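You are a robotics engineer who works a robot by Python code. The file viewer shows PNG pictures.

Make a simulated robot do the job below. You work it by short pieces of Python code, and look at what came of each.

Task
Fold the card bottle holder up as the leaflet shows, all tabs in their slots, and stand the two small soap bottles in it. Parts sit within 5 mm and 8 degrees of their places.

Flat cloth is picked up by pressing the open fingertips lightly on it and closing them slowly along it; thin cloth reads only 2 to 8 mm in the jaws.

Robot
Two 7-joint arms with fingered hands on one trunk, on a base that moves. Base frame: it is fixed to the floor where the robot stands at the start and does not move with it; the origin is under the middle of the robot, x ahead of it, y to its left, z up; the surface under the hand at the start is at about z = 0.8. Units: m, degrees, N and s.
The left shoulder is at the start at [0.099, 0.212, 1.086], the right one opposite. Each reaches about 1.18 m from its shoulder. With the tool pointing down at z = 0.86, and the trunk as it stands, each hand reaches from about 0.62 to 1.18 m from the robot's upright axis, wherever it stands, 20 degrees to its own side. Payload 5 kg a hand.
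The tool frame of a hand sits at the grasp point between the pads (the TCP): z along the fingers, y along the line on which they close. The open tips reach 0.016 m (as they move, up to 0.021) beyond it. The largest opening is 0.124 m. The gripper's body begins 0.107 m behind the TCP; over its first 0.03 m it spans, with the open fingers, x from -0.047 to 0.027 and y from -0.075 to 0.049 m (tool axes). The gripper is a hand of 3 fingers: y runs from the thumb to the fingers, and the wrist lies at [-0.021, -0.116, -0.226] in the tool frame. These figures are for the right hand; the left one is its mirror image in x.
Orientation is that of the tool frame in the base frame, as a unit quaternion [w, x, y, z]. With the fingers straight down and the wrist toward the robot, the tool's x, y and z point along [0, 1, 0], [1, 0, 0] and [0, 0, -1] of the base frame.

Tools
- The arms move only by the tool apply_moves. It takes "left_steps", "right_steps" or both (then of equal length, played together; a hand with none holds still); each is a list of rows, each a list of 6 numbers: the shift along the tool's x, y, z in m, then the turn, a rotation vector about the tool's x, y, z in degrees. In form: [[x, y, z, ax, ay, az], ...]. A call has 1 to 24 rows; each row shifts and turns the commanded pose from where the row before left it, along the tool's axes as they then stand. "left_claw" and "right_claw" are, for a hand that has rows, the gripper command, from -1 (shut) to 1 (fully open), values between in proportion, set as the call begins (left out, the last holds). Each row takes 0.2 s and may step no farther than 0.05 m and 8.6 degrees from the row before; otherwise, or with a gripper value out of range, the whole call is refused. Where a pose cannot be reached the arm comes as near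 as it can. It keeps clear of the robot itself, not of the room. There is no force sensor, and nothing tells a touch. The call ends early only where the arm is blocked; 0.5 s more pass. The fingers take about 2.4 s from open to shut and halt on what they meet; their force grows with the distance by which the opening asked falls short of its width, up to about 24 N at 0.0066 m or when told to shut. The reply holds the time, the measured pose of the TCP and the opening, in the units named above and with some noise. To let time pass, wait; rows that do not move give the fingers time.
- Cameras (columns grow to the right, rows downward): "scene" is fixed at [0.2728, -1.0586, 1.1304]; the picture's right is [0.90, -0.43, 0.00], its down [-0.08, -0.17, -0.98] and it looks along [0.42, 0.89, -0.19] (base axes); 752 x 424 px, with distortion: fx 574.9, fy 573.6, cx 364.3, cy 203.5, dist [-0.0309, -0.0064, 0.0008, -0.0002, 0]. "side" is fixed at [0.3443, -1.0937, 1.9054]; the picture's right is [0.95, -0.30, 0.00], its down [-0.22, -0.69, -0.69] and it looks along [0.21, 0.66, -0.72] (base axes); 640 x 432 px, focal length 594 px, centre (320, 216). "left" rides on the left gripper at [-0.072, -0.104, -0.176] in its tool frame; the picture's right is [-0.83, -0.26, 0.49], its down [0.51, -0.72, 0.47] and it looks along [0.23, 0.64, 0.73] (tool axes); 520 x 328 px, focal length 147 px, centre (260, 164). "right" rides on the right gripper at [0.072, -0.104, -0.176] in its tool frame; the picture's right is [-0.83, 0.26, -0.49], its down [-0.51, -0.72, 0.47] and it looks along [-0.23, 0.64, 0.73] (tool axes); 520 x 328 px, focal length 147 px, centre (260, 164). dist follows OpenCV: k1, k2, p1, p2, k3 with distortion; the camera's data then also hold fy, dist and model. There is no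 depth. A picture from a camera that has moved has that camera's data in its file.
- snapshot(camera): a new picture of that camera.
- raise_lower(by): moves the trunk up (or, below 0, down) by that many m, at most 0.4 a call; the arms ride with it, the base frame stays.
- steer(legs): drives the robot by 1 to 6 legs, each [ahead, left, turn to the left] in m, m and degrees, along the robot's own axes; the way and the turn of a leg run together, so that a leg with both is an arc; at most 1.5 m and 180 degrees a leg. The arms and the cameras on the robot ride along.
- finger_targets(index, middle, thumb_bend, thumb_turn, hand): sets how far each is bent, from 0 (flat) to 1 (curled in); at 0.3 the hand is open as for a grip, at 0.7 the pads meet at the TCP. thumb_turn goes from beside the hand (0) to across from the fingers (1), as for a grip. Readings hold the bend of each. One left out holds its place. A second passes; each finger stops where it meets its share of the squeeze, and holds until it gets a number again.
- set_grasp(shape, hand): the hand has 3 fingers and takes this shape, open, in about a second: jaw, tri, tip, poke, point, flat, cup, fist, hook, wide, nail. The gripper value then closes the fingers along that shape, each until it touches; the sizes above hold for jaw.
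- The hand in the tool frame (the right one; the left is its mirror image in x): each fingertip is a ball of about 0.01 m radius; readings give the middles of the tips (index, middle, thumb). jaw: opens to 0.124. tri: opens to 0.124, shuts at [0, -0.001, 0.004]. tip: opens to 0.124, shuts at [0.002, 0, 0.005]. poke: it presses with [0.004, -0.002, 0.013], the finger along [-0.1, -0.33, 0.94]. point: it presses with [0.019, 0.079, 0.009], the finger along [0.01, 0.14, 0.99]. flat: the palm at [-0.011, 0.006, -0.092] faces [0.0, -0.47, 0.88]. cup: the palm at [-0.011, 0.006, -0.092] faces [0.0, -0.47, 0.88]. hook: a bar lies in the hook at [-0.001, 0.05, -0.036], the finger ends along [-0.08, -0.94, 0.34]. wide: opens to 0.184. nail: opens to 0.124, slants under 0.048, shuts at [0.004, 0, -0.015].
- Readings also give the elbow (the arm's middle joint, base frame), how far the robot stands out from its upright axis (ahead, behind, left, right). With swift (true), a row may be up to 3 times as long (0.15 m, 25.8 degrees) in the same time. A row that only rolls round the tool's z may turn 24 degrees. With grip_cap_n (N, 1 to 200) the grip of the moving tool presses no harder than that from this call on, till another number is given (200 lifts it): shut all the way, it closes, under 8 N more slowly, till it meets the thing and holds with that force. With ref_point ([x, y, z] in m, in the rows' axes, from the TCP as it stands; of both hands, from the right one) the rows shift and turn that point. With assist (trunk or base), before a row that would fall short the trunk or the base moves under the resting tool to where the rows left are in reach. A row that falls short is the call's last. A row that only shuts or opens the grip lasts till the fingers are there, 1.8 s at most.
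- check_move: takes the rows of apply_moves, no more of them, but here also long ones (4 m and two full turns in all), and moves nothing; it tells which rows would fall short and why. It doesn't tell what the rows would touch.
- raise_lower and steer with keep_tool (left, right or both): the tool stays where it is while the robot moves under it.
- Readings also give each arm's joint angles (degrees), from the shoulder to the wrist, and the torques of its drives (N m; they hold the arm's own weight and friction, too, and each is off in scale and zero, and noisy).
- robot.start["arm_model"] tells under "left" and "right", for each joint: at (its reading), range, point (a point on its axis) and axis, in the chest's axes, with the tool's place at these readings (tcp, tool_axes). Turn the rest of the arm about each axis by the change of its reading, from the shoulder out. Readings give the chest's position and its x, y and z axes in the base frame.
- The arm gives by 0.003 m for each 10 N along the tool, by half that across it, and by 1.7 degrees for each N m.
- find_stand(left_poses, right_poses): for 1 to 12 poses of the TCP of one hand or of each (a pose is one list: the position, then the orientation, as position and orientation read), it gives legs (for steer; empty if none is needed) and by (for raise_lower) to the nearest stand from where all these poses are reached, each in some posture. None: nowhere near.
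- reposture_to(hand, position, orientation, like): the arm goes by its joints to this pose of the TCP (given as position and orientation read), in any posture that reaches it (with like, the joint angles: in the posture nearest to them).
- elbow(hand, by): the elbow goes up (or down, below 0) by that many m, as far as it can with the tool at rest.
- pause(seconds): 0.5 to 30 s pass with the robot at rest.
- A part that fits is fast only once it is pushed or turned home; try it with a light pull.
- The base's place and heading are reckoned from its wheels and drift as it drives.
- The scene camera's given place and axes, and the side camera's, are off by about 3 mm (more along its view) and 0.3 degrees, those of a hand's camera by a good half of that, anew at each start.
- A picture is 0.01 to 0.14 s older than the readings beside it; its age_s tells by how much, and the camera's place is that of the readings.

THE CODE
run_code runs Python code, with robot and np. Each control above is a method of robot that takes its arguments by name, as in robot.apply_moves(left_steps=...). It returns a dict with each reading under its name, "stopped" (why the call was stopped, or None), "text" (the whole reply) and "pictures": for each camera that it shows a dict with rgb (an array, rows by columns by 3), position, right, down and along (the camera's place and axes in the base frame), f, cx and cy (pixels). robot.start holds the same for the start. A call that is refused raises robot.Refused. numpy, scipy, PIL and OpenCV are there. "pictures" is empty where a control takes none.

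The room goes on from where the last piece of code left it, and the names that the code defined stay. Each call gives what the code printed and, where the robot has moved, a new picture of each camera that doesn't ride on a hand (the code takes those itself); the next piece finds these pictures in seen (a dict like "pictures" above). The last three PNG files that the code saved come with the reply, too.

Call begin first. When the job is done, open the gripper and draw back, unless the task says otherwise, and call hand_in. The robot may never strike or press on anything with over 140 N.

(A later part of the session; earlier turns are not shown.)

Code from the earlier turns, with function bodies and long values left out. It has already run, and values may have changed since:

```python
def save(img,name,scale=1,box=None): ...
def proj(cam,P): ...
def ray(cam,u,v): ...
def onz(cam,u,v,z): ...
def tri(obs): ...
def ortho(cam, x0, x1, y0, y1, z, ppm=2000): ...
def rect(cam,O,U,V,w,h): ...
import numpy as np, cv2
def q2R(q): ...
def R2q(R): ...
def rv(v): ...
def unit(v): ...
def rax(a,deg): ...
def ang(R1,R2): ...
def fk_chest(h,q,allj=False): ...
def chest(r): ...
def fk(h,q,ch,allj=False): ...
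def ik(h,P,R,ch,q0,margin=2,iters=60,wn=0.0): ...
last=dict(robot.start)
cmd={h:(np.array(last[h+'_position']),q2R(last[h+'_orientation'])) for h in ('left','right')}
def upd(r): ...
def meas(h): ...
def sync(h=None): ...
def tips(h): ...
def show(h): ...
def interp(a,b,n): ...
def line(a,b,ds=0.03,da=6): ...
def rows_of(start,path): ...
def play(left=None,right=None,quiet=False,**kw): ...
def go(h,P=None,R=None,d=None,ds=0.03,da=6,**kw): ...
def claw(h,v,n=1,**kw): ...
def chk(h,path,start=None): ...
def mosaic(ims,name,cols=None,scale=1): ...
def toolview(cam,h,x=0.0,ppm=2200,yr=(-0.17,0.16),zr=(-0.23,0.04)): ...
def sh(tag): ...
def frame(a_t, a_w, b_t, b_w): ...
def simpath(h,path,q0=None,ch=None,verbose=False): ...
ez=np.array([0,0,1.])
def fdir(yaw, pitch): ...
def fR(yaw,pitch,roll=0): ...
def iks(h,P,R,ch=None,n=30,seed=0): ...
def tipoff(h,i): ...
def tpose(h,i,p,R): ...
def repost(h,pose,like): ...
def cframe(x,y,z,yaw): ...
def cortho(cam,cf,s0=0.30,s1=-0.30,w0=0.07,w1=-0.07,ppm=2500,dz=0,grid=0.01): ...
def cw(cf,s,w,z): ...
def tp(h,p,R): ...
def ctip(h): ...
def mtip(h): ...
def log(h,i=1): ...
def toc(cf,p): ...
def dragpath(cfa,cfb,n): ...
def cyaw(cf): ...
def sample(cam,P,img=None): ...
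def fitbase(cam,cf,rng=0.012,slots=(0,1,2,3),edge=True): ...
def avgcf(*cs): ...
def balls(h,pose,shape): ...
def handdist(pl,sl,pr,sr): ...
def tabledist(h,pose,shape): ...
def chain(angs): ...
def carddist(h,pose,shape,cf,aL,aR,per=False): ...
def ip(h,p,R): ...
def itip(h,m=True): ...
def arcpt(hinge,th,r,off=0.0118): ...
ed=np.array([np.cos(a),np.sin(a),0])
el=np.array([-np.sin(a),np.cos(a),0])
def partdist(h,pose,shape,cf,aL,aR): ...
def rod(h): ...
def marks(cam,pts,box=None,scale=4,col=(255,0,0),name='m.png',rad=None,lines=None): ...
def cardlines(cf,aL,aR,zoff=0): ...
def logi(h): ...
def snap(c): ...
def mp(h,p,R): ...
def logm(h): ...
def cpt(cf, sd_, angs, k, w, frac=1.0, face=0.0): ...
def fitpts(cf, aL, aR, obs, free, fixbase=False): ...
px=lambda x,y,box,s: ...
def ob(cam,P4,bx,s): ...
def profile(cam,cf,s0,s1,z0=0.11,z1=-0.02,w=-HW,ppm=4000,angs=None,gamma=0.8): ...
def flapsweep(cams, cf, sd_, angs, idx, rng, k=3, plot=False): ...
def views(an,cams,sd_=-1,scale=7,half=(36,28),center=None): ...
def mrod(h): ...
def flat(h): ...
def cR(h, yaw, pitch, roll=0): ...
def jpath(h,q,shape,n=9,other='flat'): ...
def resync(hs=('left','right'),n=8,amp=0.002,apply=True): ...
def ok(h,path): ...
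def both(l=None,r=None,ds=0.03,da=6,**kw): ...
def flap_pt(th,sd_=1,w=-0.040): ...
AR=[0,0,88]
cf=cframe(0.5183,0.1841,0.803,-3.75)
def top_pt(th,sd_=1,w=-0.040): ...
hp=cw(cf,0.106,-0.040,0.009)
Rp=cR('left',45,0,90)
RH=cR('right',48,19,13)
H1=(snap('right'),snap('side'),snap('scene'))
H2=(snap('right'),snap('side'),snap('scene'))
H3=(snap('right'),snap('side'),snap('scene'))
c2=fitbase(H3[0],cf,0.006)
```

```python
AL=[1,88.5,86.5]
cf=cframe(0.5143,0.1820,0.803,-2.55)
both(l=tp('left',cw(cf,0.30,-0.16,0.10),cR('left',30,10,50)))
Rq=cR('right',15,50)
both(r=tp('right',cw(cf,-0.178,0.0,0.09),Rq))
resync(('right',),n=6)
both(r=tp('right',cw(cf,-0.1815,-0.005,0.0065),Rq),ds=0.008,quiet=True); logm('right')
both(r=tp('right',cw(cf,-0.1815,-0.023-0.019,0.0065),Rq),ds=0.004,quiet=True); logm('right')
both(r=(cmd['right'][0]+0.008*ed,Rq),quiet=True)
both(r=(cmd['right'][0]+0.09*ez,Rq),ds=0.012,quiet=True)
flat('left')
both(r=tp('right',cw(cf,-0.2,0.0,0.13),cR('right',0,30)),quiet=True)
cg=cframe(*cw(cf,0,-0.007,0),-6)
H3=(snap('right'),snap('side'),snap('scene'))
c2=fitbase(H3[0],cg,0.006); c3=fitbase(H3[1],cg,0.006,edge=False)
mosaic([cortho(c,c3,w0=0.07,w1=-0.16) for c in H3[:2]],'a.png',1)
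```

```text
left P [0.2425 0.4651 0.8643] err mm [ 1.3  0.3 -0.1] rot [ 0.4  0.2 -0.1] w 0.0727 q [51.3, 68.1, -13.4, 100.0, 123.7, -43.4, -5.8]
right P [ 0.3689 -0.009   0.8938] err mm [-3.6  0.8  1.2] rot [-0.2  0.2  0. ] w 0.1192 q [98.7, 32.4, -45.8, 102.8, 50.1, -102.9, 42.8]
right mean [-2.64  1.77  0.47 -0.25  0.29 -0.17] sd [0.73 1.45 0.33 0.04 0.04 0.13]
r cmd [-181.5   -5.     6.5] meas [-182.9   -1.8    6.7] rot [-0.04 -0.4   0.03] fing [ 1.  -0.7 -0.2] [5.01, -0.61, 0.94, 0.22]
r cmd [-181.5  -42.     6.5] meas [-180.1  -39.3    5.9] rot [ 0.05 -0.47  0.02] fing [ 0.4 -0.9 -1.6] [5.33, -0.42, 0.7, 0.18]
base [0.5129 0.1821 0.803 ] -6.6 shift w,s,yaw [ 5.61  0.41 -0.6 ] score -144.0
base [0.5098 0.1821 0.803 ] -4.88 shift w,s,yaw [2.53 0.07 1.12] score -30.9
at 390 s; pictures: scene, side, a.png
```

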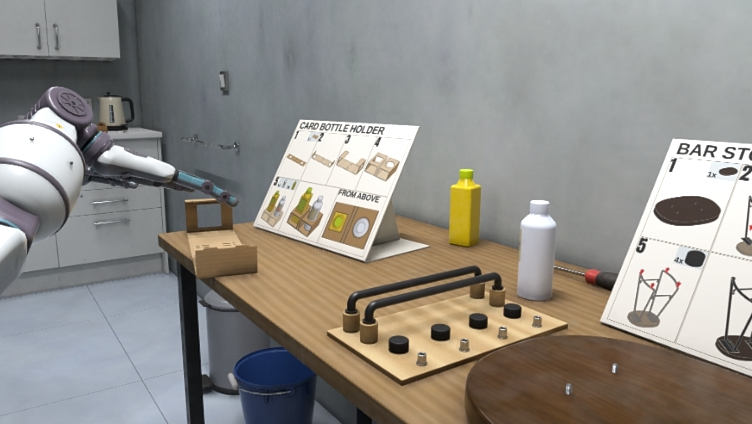

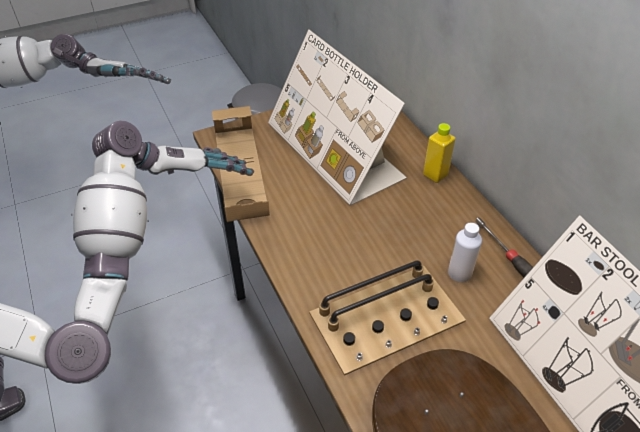

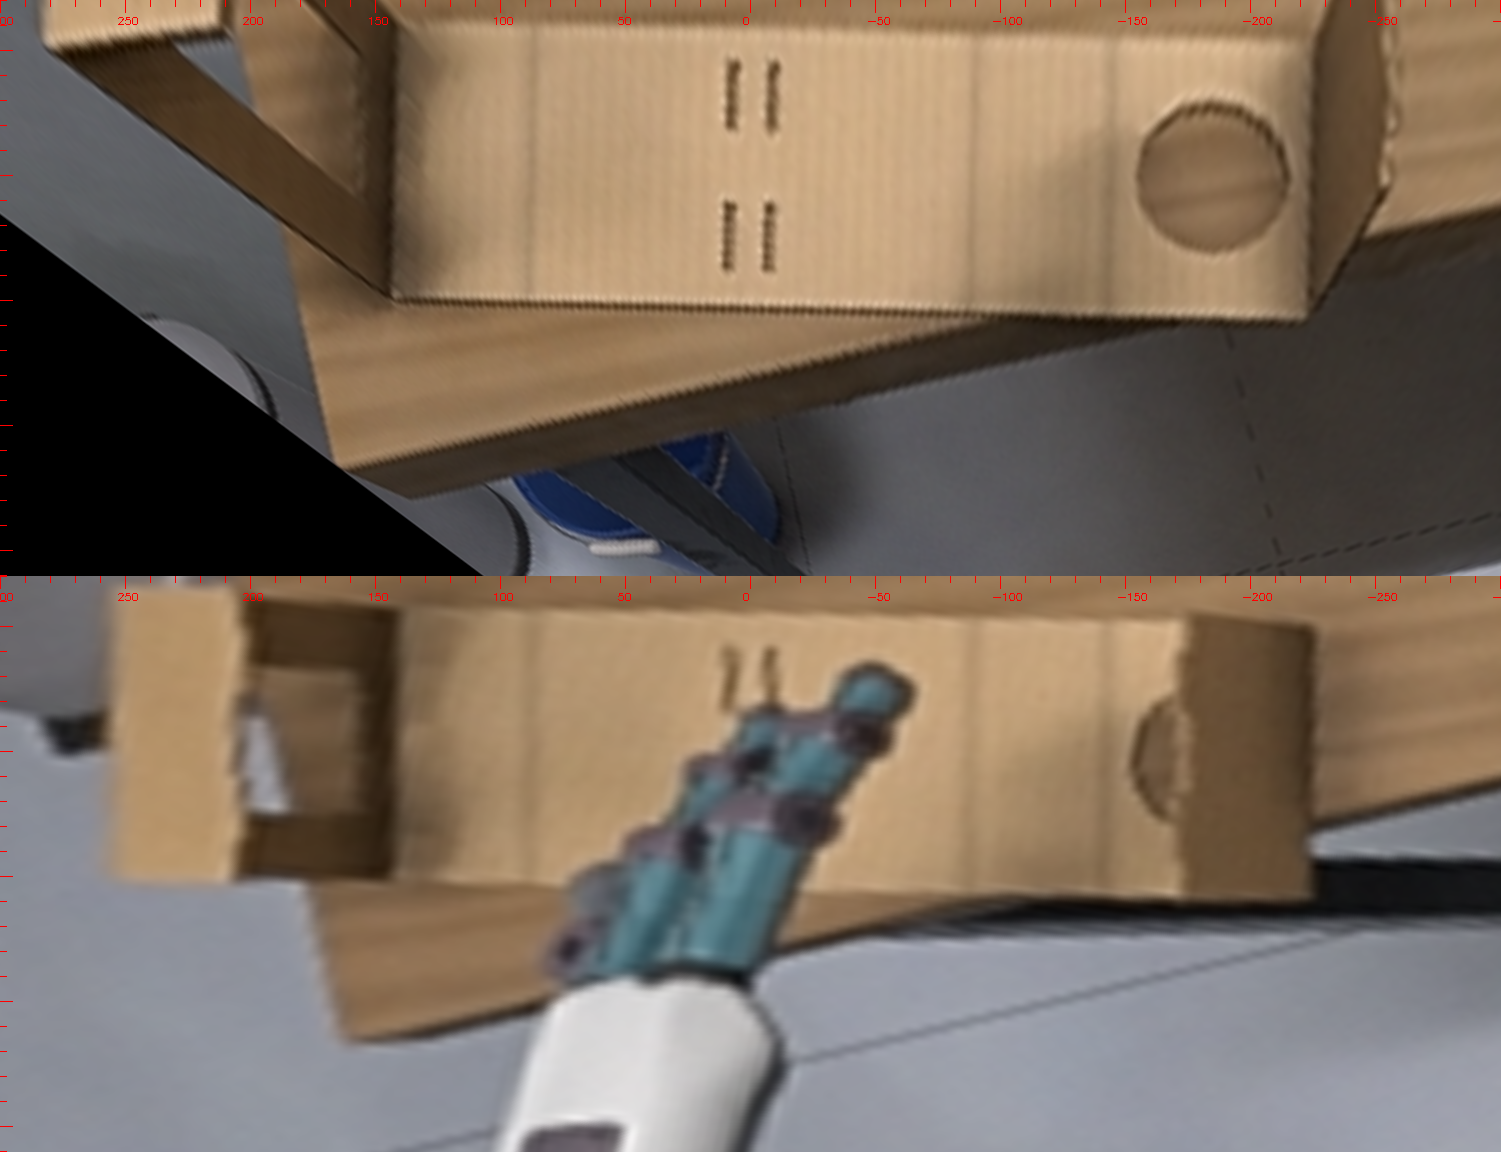

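```python
cf=cframe(0.5112,0.1820,0.803,-6.4)
Rp=cR('right',45,0,90); RH=cR('left',48,19,13)
hp=cw(cf,-0.106,-0.040,0.009); hold=tp('left',hp,RH)
def top_pt(th,sd_=-1,w=-0.041):
    r=0.069-0.00008*max(th,0); o=arcpt(chain([0,0,0])[1],th,r,0.0105)
    return cw(cf,sd_*o[0],w,o[1])
print(partdist('left',hold,'flat',cf,AL,[0,135,88]))
for th in (-12,0,10,60,137):
    p=tp('right',top_pt(th),Rp); print(th,tabledist('right',p,'mrod'),handdist(hold,'flat',p,'mrod'))
both(r=tp('right',cw(cf,-0.27,-0.12,0.13),cR('right',30,20,20)))
mrod('right')
t=tp('right',top_pt(-12)-0.07*ed-0.02*el,Rp)
print(np.round(simpath('right',line(cmd['right'],t))[::3],1))
both(r=t)
both(l=tp('left',hp+0.12*ez-0.05*ed,RH))
both(l=tp('left',hp+0.05*ez,RH))
resync(n=6)
Sd=snap('side'); Lc=snap('left')
mosaic([cortho(c,cf,w0=0.07,w1=-0.1) for c in (Lc,Sd)],'a.png',1)
```

```text
[('middle', (-1.5, 1.5)), ('index', (5.4, 14.9)), ('palmA', (54.6, 42.5)), ('palmB', (71.9, 64.5))]
-12 (-0.8, 'middle') (81.2, 'index', 'middle')
0 (0.1, 'middle') (79.5, 'index', 'middle')
10 (0.5, 'middle') (76.8, 'index', 'middle')
60 (41.5, 'middle') (56.3, 'index', 'middle')
137 (38.2, 'middle') (10.1, 'index', 'middle')
right P [ 0.2406 -0.074   0.875 ] err mm [ 0.9 -1.6 -1.5] rot [-0.1 -0.2  0.2] w 0.1192 q [67.9, 61.2, -32.2, 137.5, 39.2, -63.6, 63.2]
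[[ 64.7  61.6 -30.5 136.3  40.7 -58.5  65.8   0. ]
 [ 54.7  61.6 -26.2 132.1  44.8 -41.7  71.3   0. ]
 [ 47.6  59.3 -25.  126.8  51.4 -25.8  73.    0. ]
 [ 47.2  58.7 -32.4 120.8  64.6  -7.8  69.9   0. ]]
right P [ 0.2516 -0.022   0.7928] err mm [ 1.8 -0.5  0.7] rot [-0.1 -0.3  0.2] w 0.0897 q [59.5, 62.3, -52.8, 116.4, 69.7, 10.5, 75.2]
left P [0.3123 0.1432 0.8671] err mm [-1.5 -0.5 -1.4] rot [ 0.2  0.3 -0.1] w 0.0 q [87.0, 41.5, -44.2, 106.0, 83.0, -57.3, -4.4]
left P [0.3621 0.151  0.7946] err mm [-1.3  0.5 -3.9] rot [ 0.   0.1 -0.1] w 0.0 q [84.4, 37.3, -45.1, 95.6, 84.2, -54.6, -14.9]
left mean [ 0.08  1.28 -2.17  0.14  0.08  0.04] sd [0.46 0.85 1.16 0.04 0.05 0.16]
right mean [ 2.1   0.   -0.35 -0.17 -0.4   0.27] sd [0.88 0.94 1.16 0.06 0.06 0.24]
at 405 s; pictures: scene, side, a.png
```

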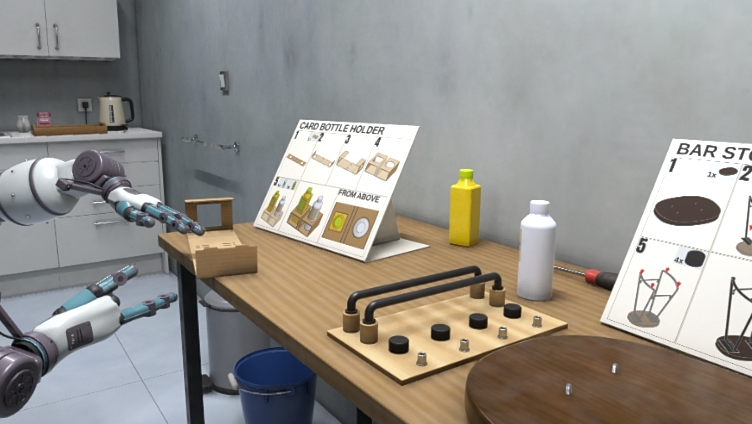

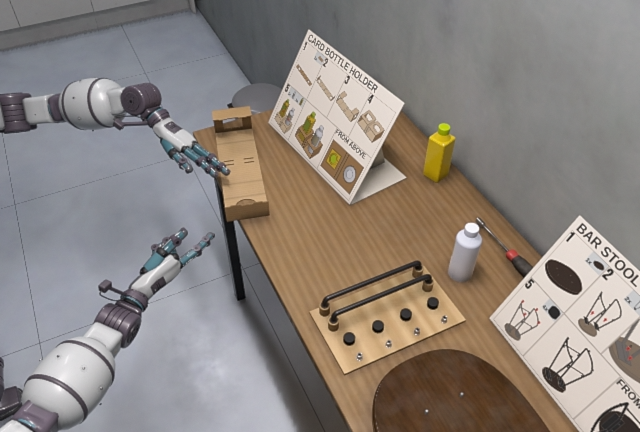

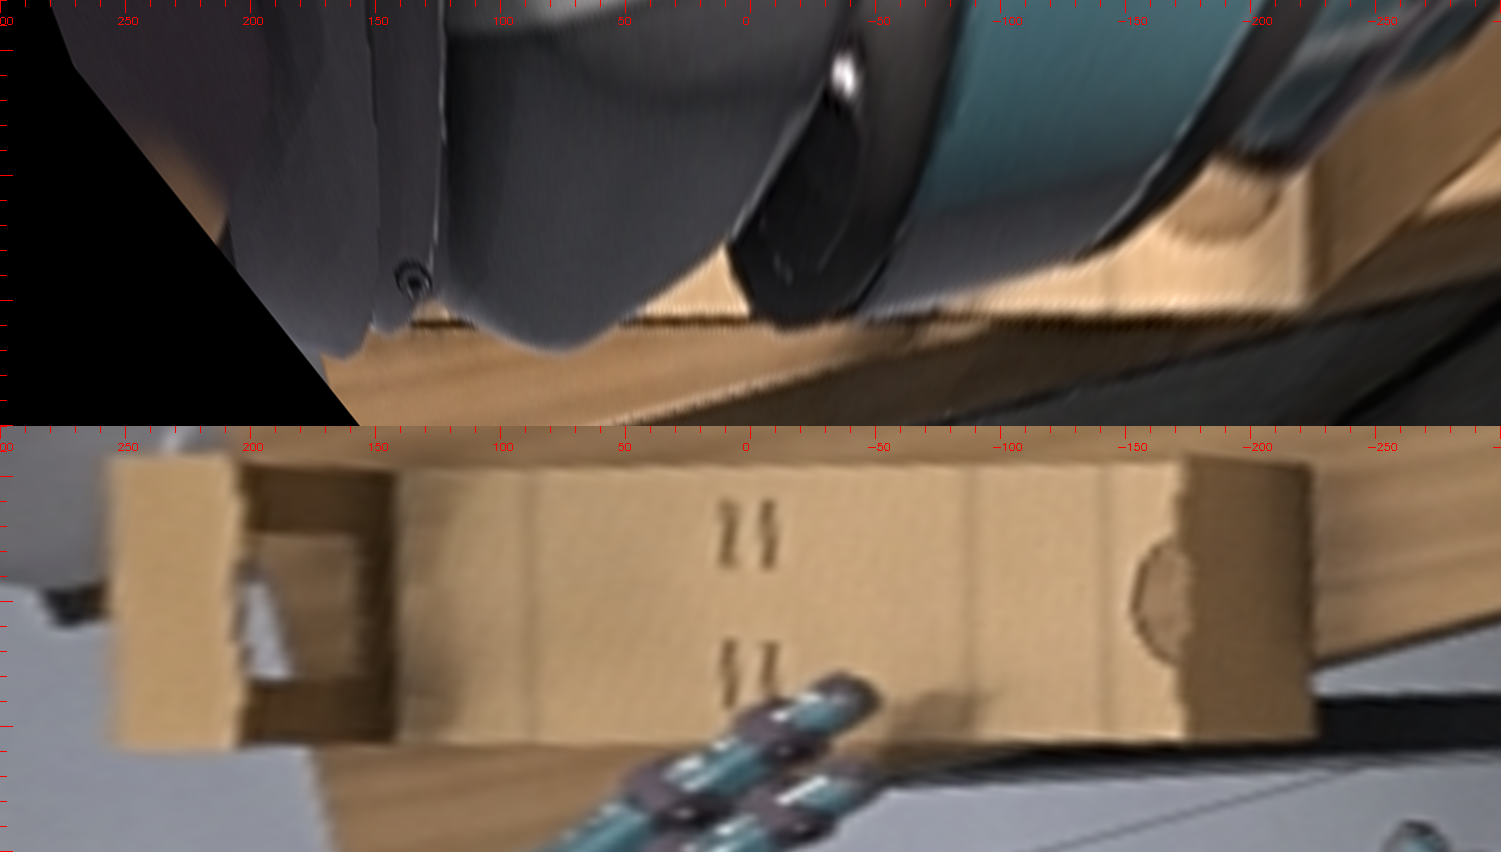

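```python
cf=cframe(*cw(cf,0.0005,-0.0005,0),-6.1)
hp=cw(cf,-0.106,-0.040,0.009)
def top_pt(th,sd_=-1):
    r=0.069-0.00008*max(th,0); o=arcpt(chain([0,0,0])[1],th,r,0.0105); w=np.interp(th,[20,45],[-0.0445,-0.041])
    return cw(cf,sd_*o[0],w,o[1])
both(r=tp('right',top_pt(-12),Rp),l=tp('left',hp+0.012*ez,RH),ds=0.008,quiet=True); logm('right')
m0=marks(snap('scene'),None,(150,200,300,320),3.4,name=None)
both(l=tp('left',hp-0.011*ez,RH),ds=0.005,quiet=True); logm('left')
play(right=[tp('right',top_pt(t),Rp) for t in np.arange(-7,49,5)],quiet=True); logm('left'); logm('right'); print(last['right_joint angles'])
H1=(snap('left'),snap('side'),snap('scene'))
mosaic([m0]+views([0,46,88],H1[1:],sd_=-1,half=(50,42),scale=5,center=cw(cf,-0.15,0,0.03)),'a.png',3)
```

```text
r cmd [-206.8  -44.5  -26.1] meas [-206.6  -42.9  -27.9] rot [-0.02  0.23 -0.01] fing [-0.1 -0.6  0.4] [6.84, -0.05, 1.88, -0.22]
l cmd [-106.  -40.   -2.] meas [-105.8  -40.7    3.6] rot [-0.21 -0.8  -0.  ] fing [ 0.1  2.5 -3.3] [7.51, 0.53, 0.49, 0.63]
l cmd [-106.  -40.   -2.] meas [-103.   -40.7    9.2] rot [-0.87 -1.76  0.19] fing [-0.4 -0.5 -0.5] [7.81, -0.06, -0.65, 0.55]
r cmd [-192.9  -41.    39.9] meas [-195.   -40.5   39.8] rot [ 0.07  0.47 -0.13] fing [-1.6 -0.3  0.4] [8.22, -0.08, 2.1, -0.25]
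[62.0, 51.7, -41.3, 113.0, 66.8, -5.6, 78.9]
at 412 s; pictures: scene, side, a.png
```

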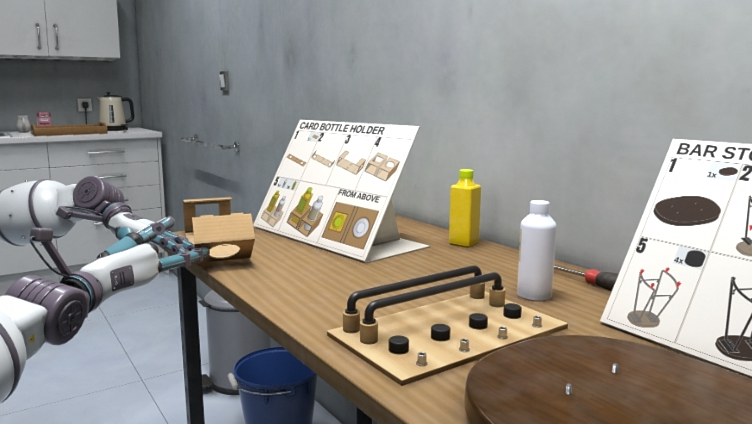

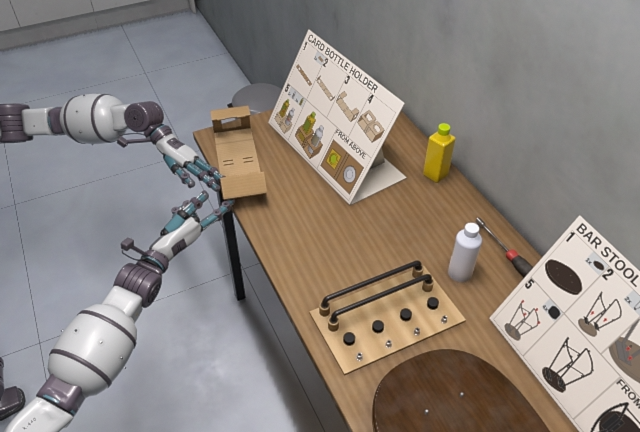

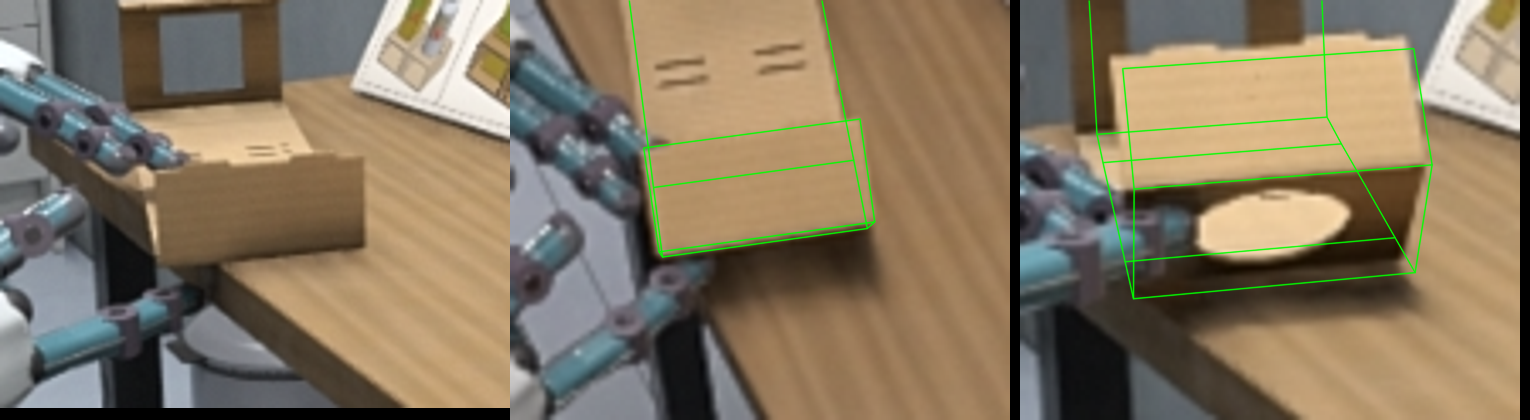

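```python
path=[tp('right',top_pt(t),Rp) for t in list(np.arange(52,138,5))+[139]]; ok('right',path)
play(right=path,quiet=True); logm('left'); logm('right')
H2=(snap('left'),snap('side'),snap('scene'))
play(right=[tp('right',top_pt(t),Rp) for t in np.arange(133,68,-6)],quiet=True)
both(l=(cmd['left'][0]+0.02*ez,RH),r=(cmd['right'][0]-0.02*el,Rp),ds=0.006,quiet=True)
both(l=(cmd['left'][0]+0.01*ez-0.06*cf[1][:,0]+0.05*cf[1][:,1],RH),quiet=True)
both(l=(cmd['left'][0]+0.12*ez+0.03*cf[1][:,1],RH),r=(cmd['right'][0]-0.05*el-0.05*ed,Rp),quiet=True)
both(l=tp('left',cw(cf,0.05,0.02,0.13),cR('left',0,18)),quiet=True)
H3=(snap('left'),snap('side'),snap('scene'))
c1=fitbase(H3[0],cf,0.006)
mosaic([profile(H3[0],c1,-0.06,-0.18,0.10,-0.015,ppm=5000,angs={-1:[0,90,88]})]+views([0,135,88],H2[1:],sd_=-1,half=(42,47),scale=6,center=cw(cf,-0.11,0,0.03)),'a.png')
save(H3[0],'l.png',2)
```

```text
l cmd [-106.  -40.   -2.] meas [-104.   -40.2    8.1] rot [-0.8  -1.68  0.33] fing [ 0.  -0.3  0.8] [8.46, 0.03, -0.26, 0.61]
r cmd [-104.7  -41.    44.4] meas [-106.8  -39.7   43.7] rot [ 0.01 -0.11 -0.36] fing [ 0.2  0.7 -1.4] [10.07, 0.21, 1.64, -0.12]
base [0.5104 0.1859 0.803 ] -7.16 shift w,s,yaw [-0.69  3.3  -1.06] score -126.3
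at 426 s; pictures: scene, side, a.png, l.png
```

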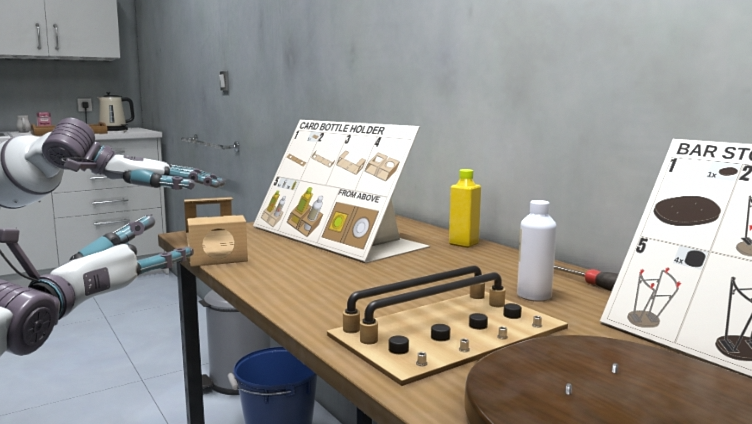

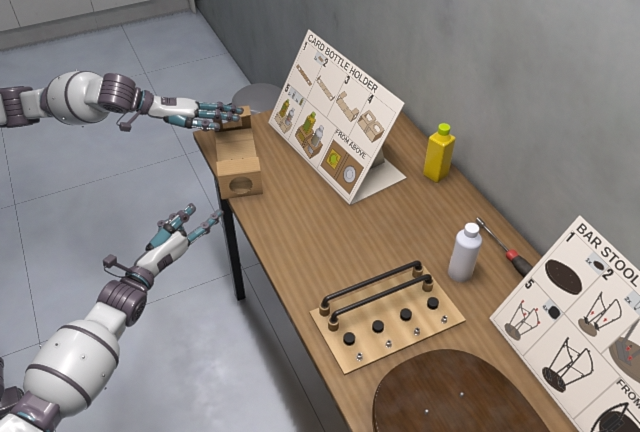

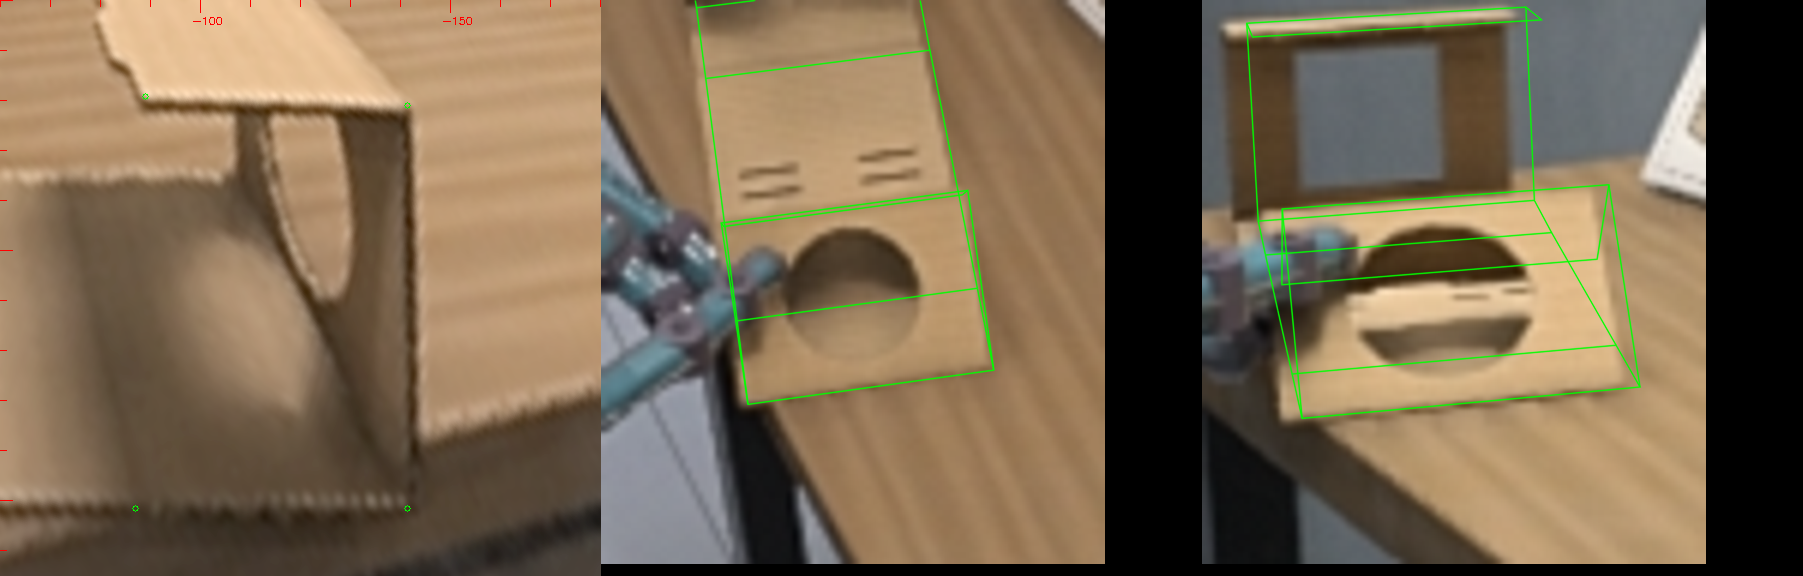

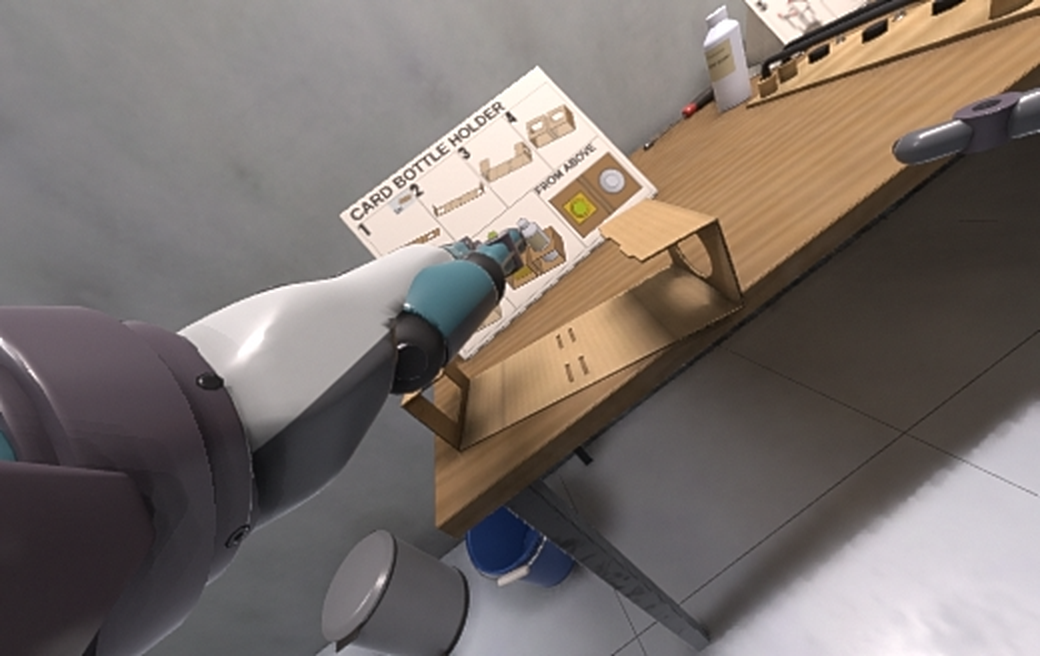

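```python
AR=[0,91,88]
cf=cframe(0.5112,0.1850,0.803,-6.9)
Rq=cR('left',12,45)
p=tp('left',cw(cf,-0.03,0.075,0.0065),Rq); print(partdist('left',p,'flat',cf,AL,AR))
both(l=tp('left',cw(cf,-0.01,0.06,0.12),Rq))
both(l=tp('left',cw(cf,-0.03,0.075,0.03),Rq),ds=0.02,quiet=True)
both(l=p,ds=0.006,quiet=True); logm('left')
both(l=tp('left',cw(cf,-0.03,0.050,0.0065),Rq),ds=0.003,quiet=True); logm('left')
both(l=tp('left',cw(cf,-0.03,0.060,0.02),Rq),ds=0.006,quiet=True)
both(l=tp('left',cw(cf,0.0,0.04,0.12),Rq),quiet=True)
both(l=tp('left',cw(cf,0.06,0.02,0.135),cR('left',0,22)),quiet=True)
cg=cframe(*cw(cf,0,-0.01,0),-9)
H3=(snap('left'),snap('side'),snap('scene'))
c1=fitbase(H3[0],cg,0.006)
mosaic([cortho(c,c1,s0=0.2,s1=-0.2,w0=0.07,w1=-0.13,ppm=3000) for c in H3[:2]],'a.png',1)
```

```text
[('middle', (8.8, -1.0)), ('index', (2.6, 5.4)), ('th2', (8.8, 36.9)), ('th1', (9.3, 68.6))]
left P [0.4388 0.1965 0.9117] err mm [ 0.1 -0.1  0.7] rot [ 0.  -0.1 -0.3] w 0.0 q [105.9, 27.2, -50.4, 85.8, 56.9, -86.9, 18.2]
l cmd [-30.   75.    6.5] meas [-31.6  75.4   7.7] rot [-0.07 -0.17 -0.25] fing [-0.7  0.2  0. ] [10.2, -0.26, 1.63, 0.33]
l cmd [-30.   50.    6.5] meas [-31.4  49.5   8.1] rot [-0.16 -0.24 -0.25] fing [-0.5  0.6 -0.9] [8.42, -0.25, 1.34, 0.45]
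base [0.5077 0.1866 0.803 ] -7.27 shift w,s,yaw [6.29 1.38 1.73] score -122.7
at 436 s; pictures: scene, side, a.png
```

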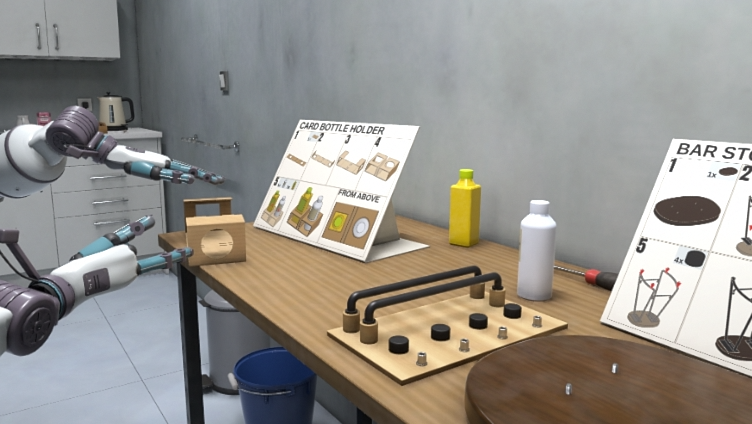

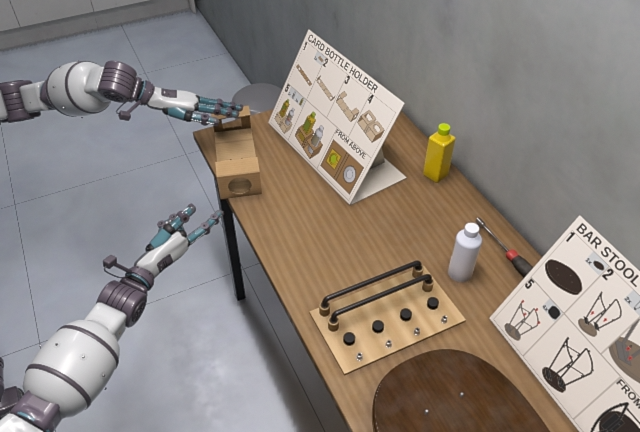

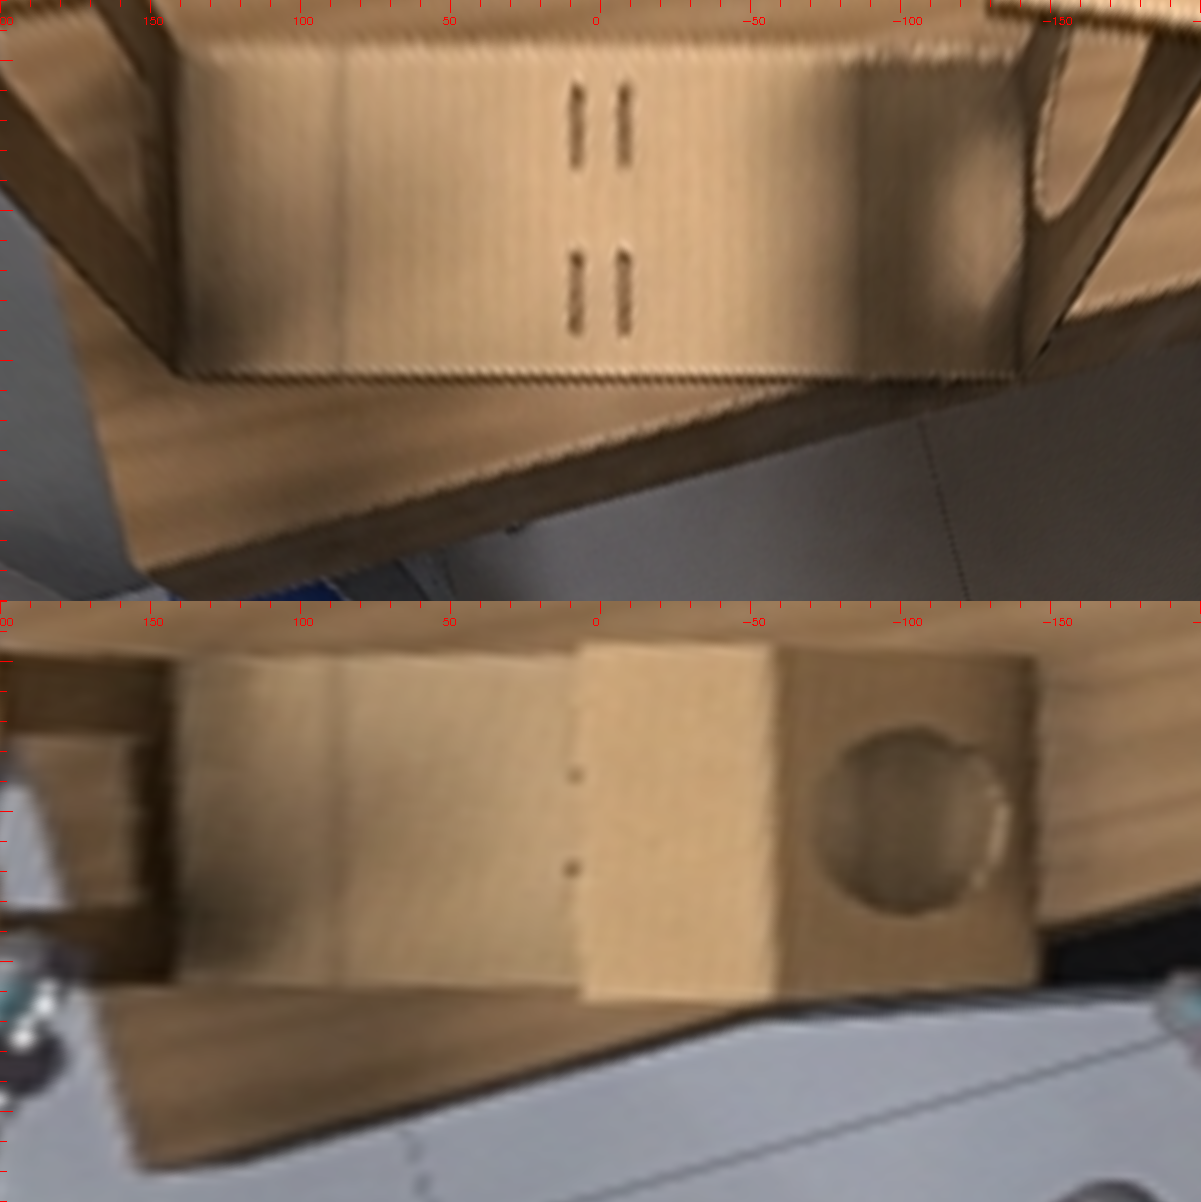

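```python
cf=c1
Rq=cR('left',22,45)
p=tp('left',cw(cf,-0.02,0.075,0.0035),Rq); print(partdist('left',p,'flat',cf,AL,AR))
both(l=tp('left',cw(cf,0.0,0.06,0.12),Rq))
both(l=tp('left',cw(cf,-0.02,0.075,0.03),Rq),ds=0.02,quiet=True)
both(l=p,ds=0.006,quiet=True); logm('left')
both(l=tp('left',cw(cf,-0.02,0.052,0.0035),Rq),ds=0.003,quiet=True); logm('left')
both(l=tp('left',cw(cf,-0.02,0.062,0.02),Rq),ds=0.006,quiet=True)
both(l=tp('left',cw(cf,0.0,0.04,0.12),Rq),quiet=True)
both(l=tp('left',cw(cf,0.06,0.02,0.135),cR('left',0,22)),quiet=True)
cg=cframe(*cw(cf,0,-0.005,0),-8)
H3=(snap('left'),snap('side'),snap('scene'))
c1=fitbase(H3[0],cg,0.006)
mosaic([cortho(c,c1,s0=0.2,s1=-0.2,w0=0.07,w1=-0.13,ppm=3000) for c in H3[:2]],'a.png',1)
```

```text
[('middle', (7.2, -4.0)), ('index', (-0.6, 2.4)), ('th2', (30.9, 33.9)), ('th1', (41.9, 65.6))]
left P [0.4443 0.2319 0.9114] err mm [0.7 1.1 0.4] rot [-0.1 -0.1 -0.3] w 0.0 q [107.0, 30.0, -50.9, 82.3, 65.2, -83.6, 4.5]
l cmd [-20.   75.    3.5] meas [-20.5  75.2   5.7] rot [-0.1  -0.38 -0.26] fing [ 0.1 -0.9  1.7] [8.29, 0.11, 1.16, 0.47]
l cmd [-20.   52.    3.5] meas [-20.   51.    4.9] rot [-0.16 -0.29 -0.1 ] fing [-0.3  0.  -0.3] [8.72, 0.25, 1.17, 0.47]
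base [0.5002 0.189  0.803 ] -9.02 shift w,s,yaw [-2.82  1.42 -1.02] score -119.7
at 448 s; pictures: scene, side, a.png
```

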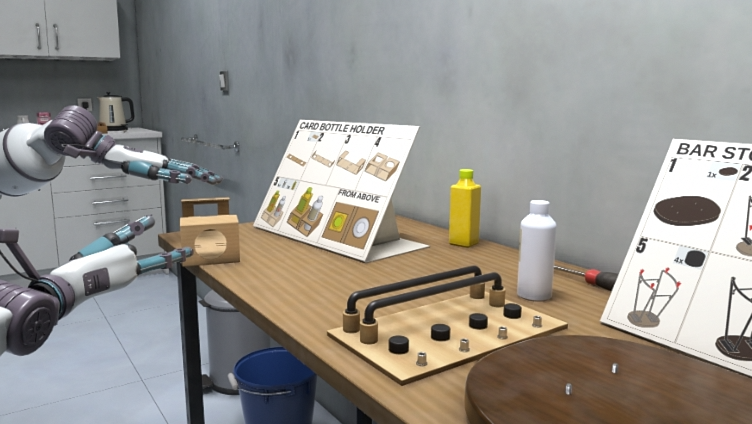

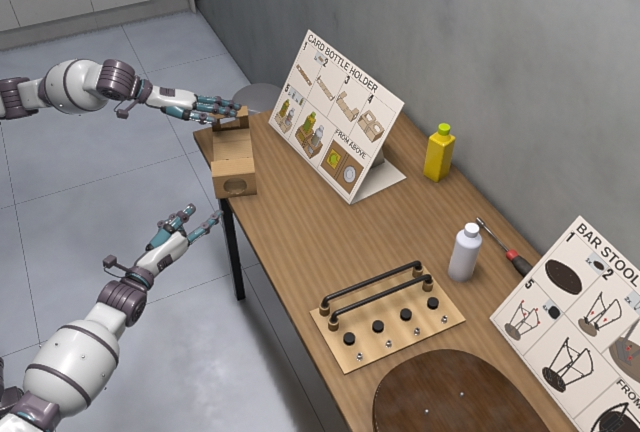

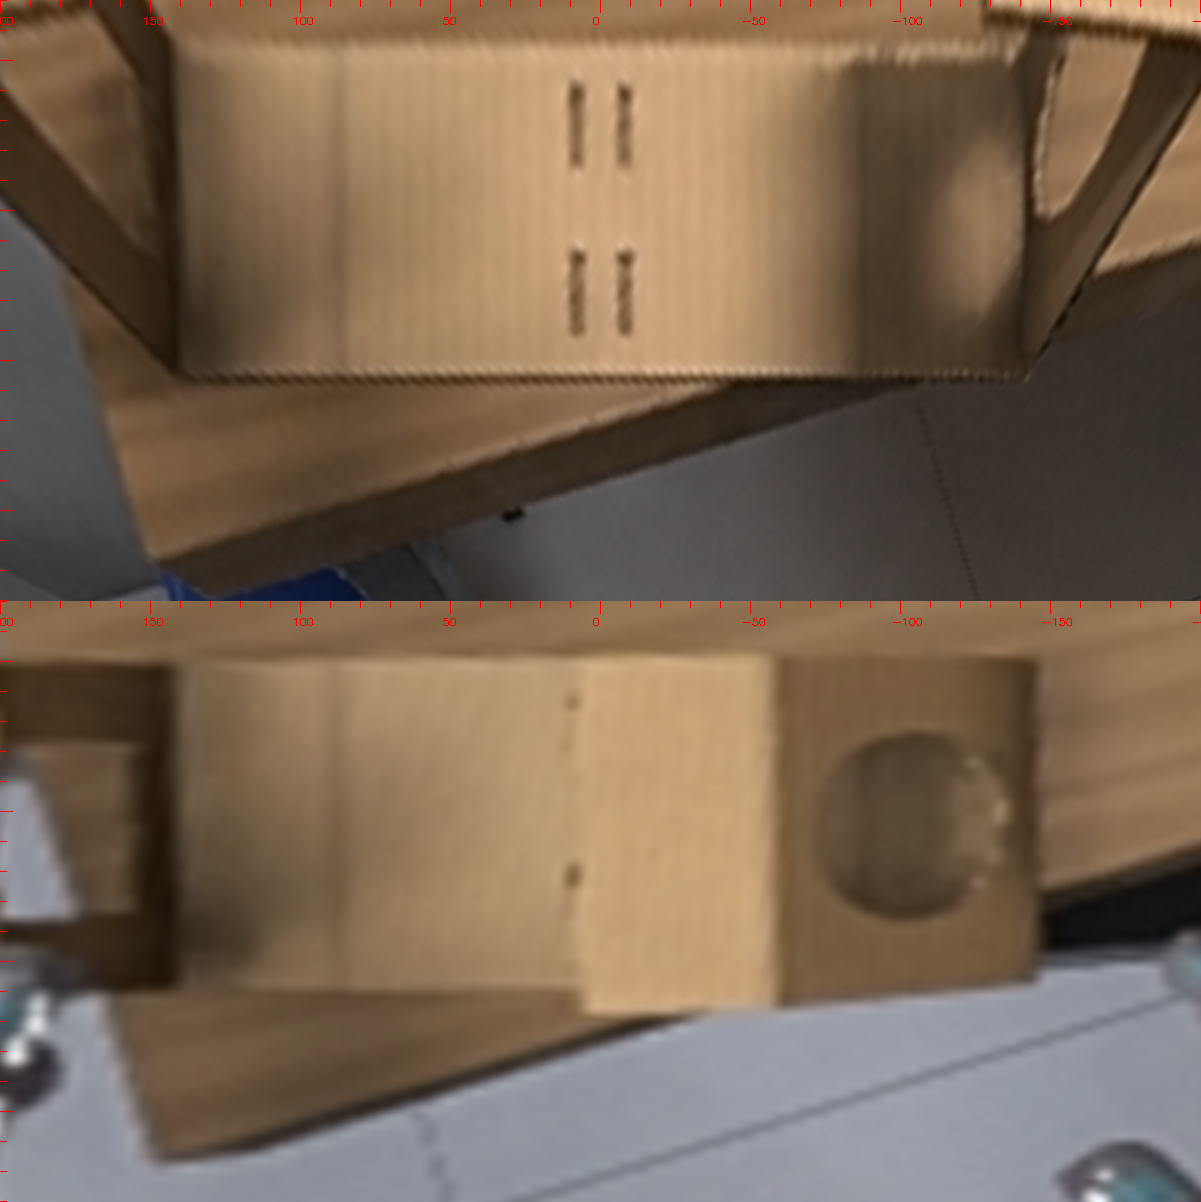

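```python
cf=cframe(0.4998,0.1888,0.803,-9.0)
def wall_pt(th,sd_=-1,w=-0.041):
    r=0.045-0.00007*max(th,0); o=arcpt(chain([0,0,0])[0],th,r,0.0105)
    return cw(cf,sd_*o[0],w,o[1])
for sh_,yh,yp in ((-0.048,38,45),(-0.052,42,45),(-0.045,35,50)):
    Rp=cR('right',yp,0,90); RH=cR('left',yh,19,13); hp=cw(cf,sh_,-0.040,0.009); hold=tp('left',hp,RH)
    print(sh_,yh)
    for th in (-15,20,50,65,78,92):
        p=tp('right',wall_pt(th),Rp); an=[max(th,0),91,88]
        print('  ',th,tabledist('right',p,'mrod'),handdist(hold,'flat',p,'mrod'),[c for c in carddist('left',hold,'flat',cf,AL,an) if c[1]!='R0'][:2],carddist('right',p,'mrodx',cf,AL,an)[0])
```

```text
-0.048 38
   -15 (-4.9, 'middle') (57.3, 'index', 'middle') [(19.0, 'R1', 'index'), (25.2, 'L0', 'middle')] (40.0, 'R2', 'th2')
   20 (-1.1, 'middle') (51.1, 'index', 'middle') [(19.0, 'R1', 'index'), (25.2, 'L0', 'middle')] (54.2, 'R2', 'th2')
   50 (16.3, 'middle') (41.3, 'index', 'middle') [(19.0, 'R1', 'index'), (20.6, 'R3', 'middle')] (64.6, 'R1', 'th2')
   65 (23.3, 'middle') (35.5, 'index', 'middle') [(10.0, 'R3', 'middle'), (18.1, 'R1', 'index')] (66.4, 'R1', 'th2')
   78 (27.5, 'middle') (30.2, 'index', 'middle') [(9.7, 'R3', 'middle'), (16.0, 'R1', 'index')] (68.5, 'R1', 'th2')
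   92 (29.9, 'middle') (24.4, 'index', 'middle') [(12.7, 'R1', 'index'), (12.8, 'R3', 'middle')] (71.5, 'R1', 'th2')
-0.052 42
   -15 (-4.9, 'middle') (56.2, 'index', 'middle') [(18.2, 'R1', 'index'), (26.2, 'L0', 'middle')] (40.0, 'R2', 'th2')
   20 (-1.1, 'middle') (49.8, 'index', 'middle') [(18.2, 'R1', 'index'), (26.2, 'L0', 'middle')] (54.2, 'R2', 'th2')
   50 (16.3, 'middle') (40.0, 'index', 'middle') [(18.2, 'R1', 'index'), (19.9, 'R3', 'middle')] (64.6, 'R1', 'th2')
   65 (23.3, 'middle') (34.4, 'index', 'middle') [(10.0, 'R3', 'middle'), (17.1, 'R1', 'index')] (66.4, 'R1', 'th2')
   78 (27.5, 'middle') (29.3, 'index', 'middle') [(10.0, 'R3', 'middle'), (15.0, 'R1', 'index')] (68.5, 'R1', 'th2')
   92 (29.9, 'middle') (23.8, 'index', 'middle') [(11.8, 'R1', 'index'), (13.1, 'R3', 'middle')] (71.5, 'R1', 'th2')
-0.045 35
   -15 (-4.9, 'middle') (58.2, 'index', 'middle') [(19.6, 'R1', 'index'), (24.3, 'L0', 'middle')] (39.5, 'R2', 'th2')
   20 (-1.1, 'middle') (52.2, 'index', 'middle') [(19.6, 'R1', 'index'), (24.3, 'L0', 'middle')] (55.3, 'R2', 'th2')
   50 (16.3, 'middle') (42.3, 'index', 'middle') [(19.6, 'R1', 'index'), (21.1, 'R3', 'middle')] (65.2, 'R1', 'th2')
   65 (23.3, 'middle') (36.4, 'index', 'middle') [(9.9, 'R3', 'middle'), (18.9, 'R1', 'index')] (67.1, 'R1', 'th2')
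   78 (27.5, 'middle') (30.9, 'index', 'middle') [(9.1, 'R3', 'middle'), (16.9, 'R1', 'index')] (69.5, 'R1', 'th2')
   92 (29.9, 'middle') (24.9, 'index', 'middle') [(12.3, 'R3', 'middle'), (13.4, 'R1', 'index')] (72.7, 'R1', 'th2')
at 448 s; pictures: none, as the robot has not moved
```

```python
TEDGE=-0.028
def wall_pt(th,sd_=-1,w0=-0.045,w1=-0.041):
    r=0.045-0.00007*max(th,0); o=arcpt(chain([0,0,0])[0],th,r,0.0105)
    return cw(cf,sd_*o[0],np.interp(th,[25,55],[w0,w1]),o[1])
Rp=cR('right',45,0,90); RH=cR('left',38,19,13); hp=cw(cf,-0.048,-0.040,0.009)
both(r=tp('right',wall_pt(-18)-0.06*ed-0.02*el,Rp))
both(l=tp('left',hp+0.13*ez-0.05*ed+0.03*el,RH))
both(l=tp('left',hp+0.03*ez-0.03*ed+0.02*el,RH))
resync(n=6)
both(r=tp('right',wall_pt(-18),Rp),l=tp('left',hp+0.012*ez,RH),ds=0.008,quiet=True); logm('right')
m0=marks(snap('scene'),None,(150,190,300,310),3.4,name=None)
both(l=tp('left',hp-0.011*ez,RH),ds=0.005,quiet=True); logm('left')
path=[tp('right',wall_pt(t),Rp) for t in np.arange(-12,79,5)]; ok('right',path)
play(right=path,quiet=True); logm('left'); logm('right'); print(last['right_joint angles'])
H1=(snap('left'),snap('side'),snap('scene'),snap('right'))
mosaic([m0]+views([74,91,88],H1[1:3],sd_=-1,half=(50,42),scale=5,center=cw(cf,-0.06,0,0.03)),'a.png',3)
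mosaic([marks(H1[0],None,(130,40,390,240),3,name=None),marks(H1[3],None,(130,40,390,240),3,name=None)],'b.png')
```

```text
right P [0.2505 0.0735 0.7924] err mm [ 1.3 -2.1 -0.4] rot [0.2 0.2 0. ] w 0.0727 q [42.9, 36.0, -27.9, 118.0, 49.7, -13.5, 76.8]
left P [0.2926 0.228  0.8798] err mm [-2.2  1.   1.3] rot [ 0.1 -0.1  0. ] w 0.0 q [84.1, 51.6, -40.7, 110.7, 84.4, -54.2, -0.8]
left P [0.3146 0.2197 0.7803] err mm [-1.3 -0.1  1.8] rot [-0. -0.  0.] w 0.0 q [78.3, 48.4, -43.6, 105.1, 82.0, -48.0, -7.9]
left mean [-1.54  0.45  1.4   0.15 -0.08 -0.12] sd [0.73 0.33 1.39 0.09 0.03 0.15]
right mean [ 1.39 -0.43 -0.64  0.15  0.1  -0.06] sd [0.75 0.56 1.17 0.1  0.02 0.16]
r cmd [-126.6  -45.   -25.4] meas [-126.3  -45.5  -25.3] rot [0.28 0.09 0.01] fing [-0.1  0.   0.6] [11.4, -0.07, 1.66, -0.22]
l cmd [-48. -40.  -2.] meas [-47.1 -40.8   4.6] rot [-0.24 -1.01  0.13] fing [-1.2  2.7 -4.5] [9.44, 0.63, 1.03, 0.49]
l cmd [-48. -40.  -2.] meas [-46.4 -40.5   7.9] rot [-0.48 -1.72  0.18] fing [-0.5 -0.8  0.7] [7.81, 0.27, -0.57, 0.41]
r cmd [-105.5  -41.    35. ] meas [-106.8  -42.6   35.2] rot [ 0.07  0.36 -0.39] fing [-1.7  0.4 -1. ] [12.34, -0.01, 2.22, -0.33]
[52.6, 26.7, -26.7, 113.9, 45.8, -24.4, 79.6]
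at 464 s; pictures: scene, side, a.png, b.png
```

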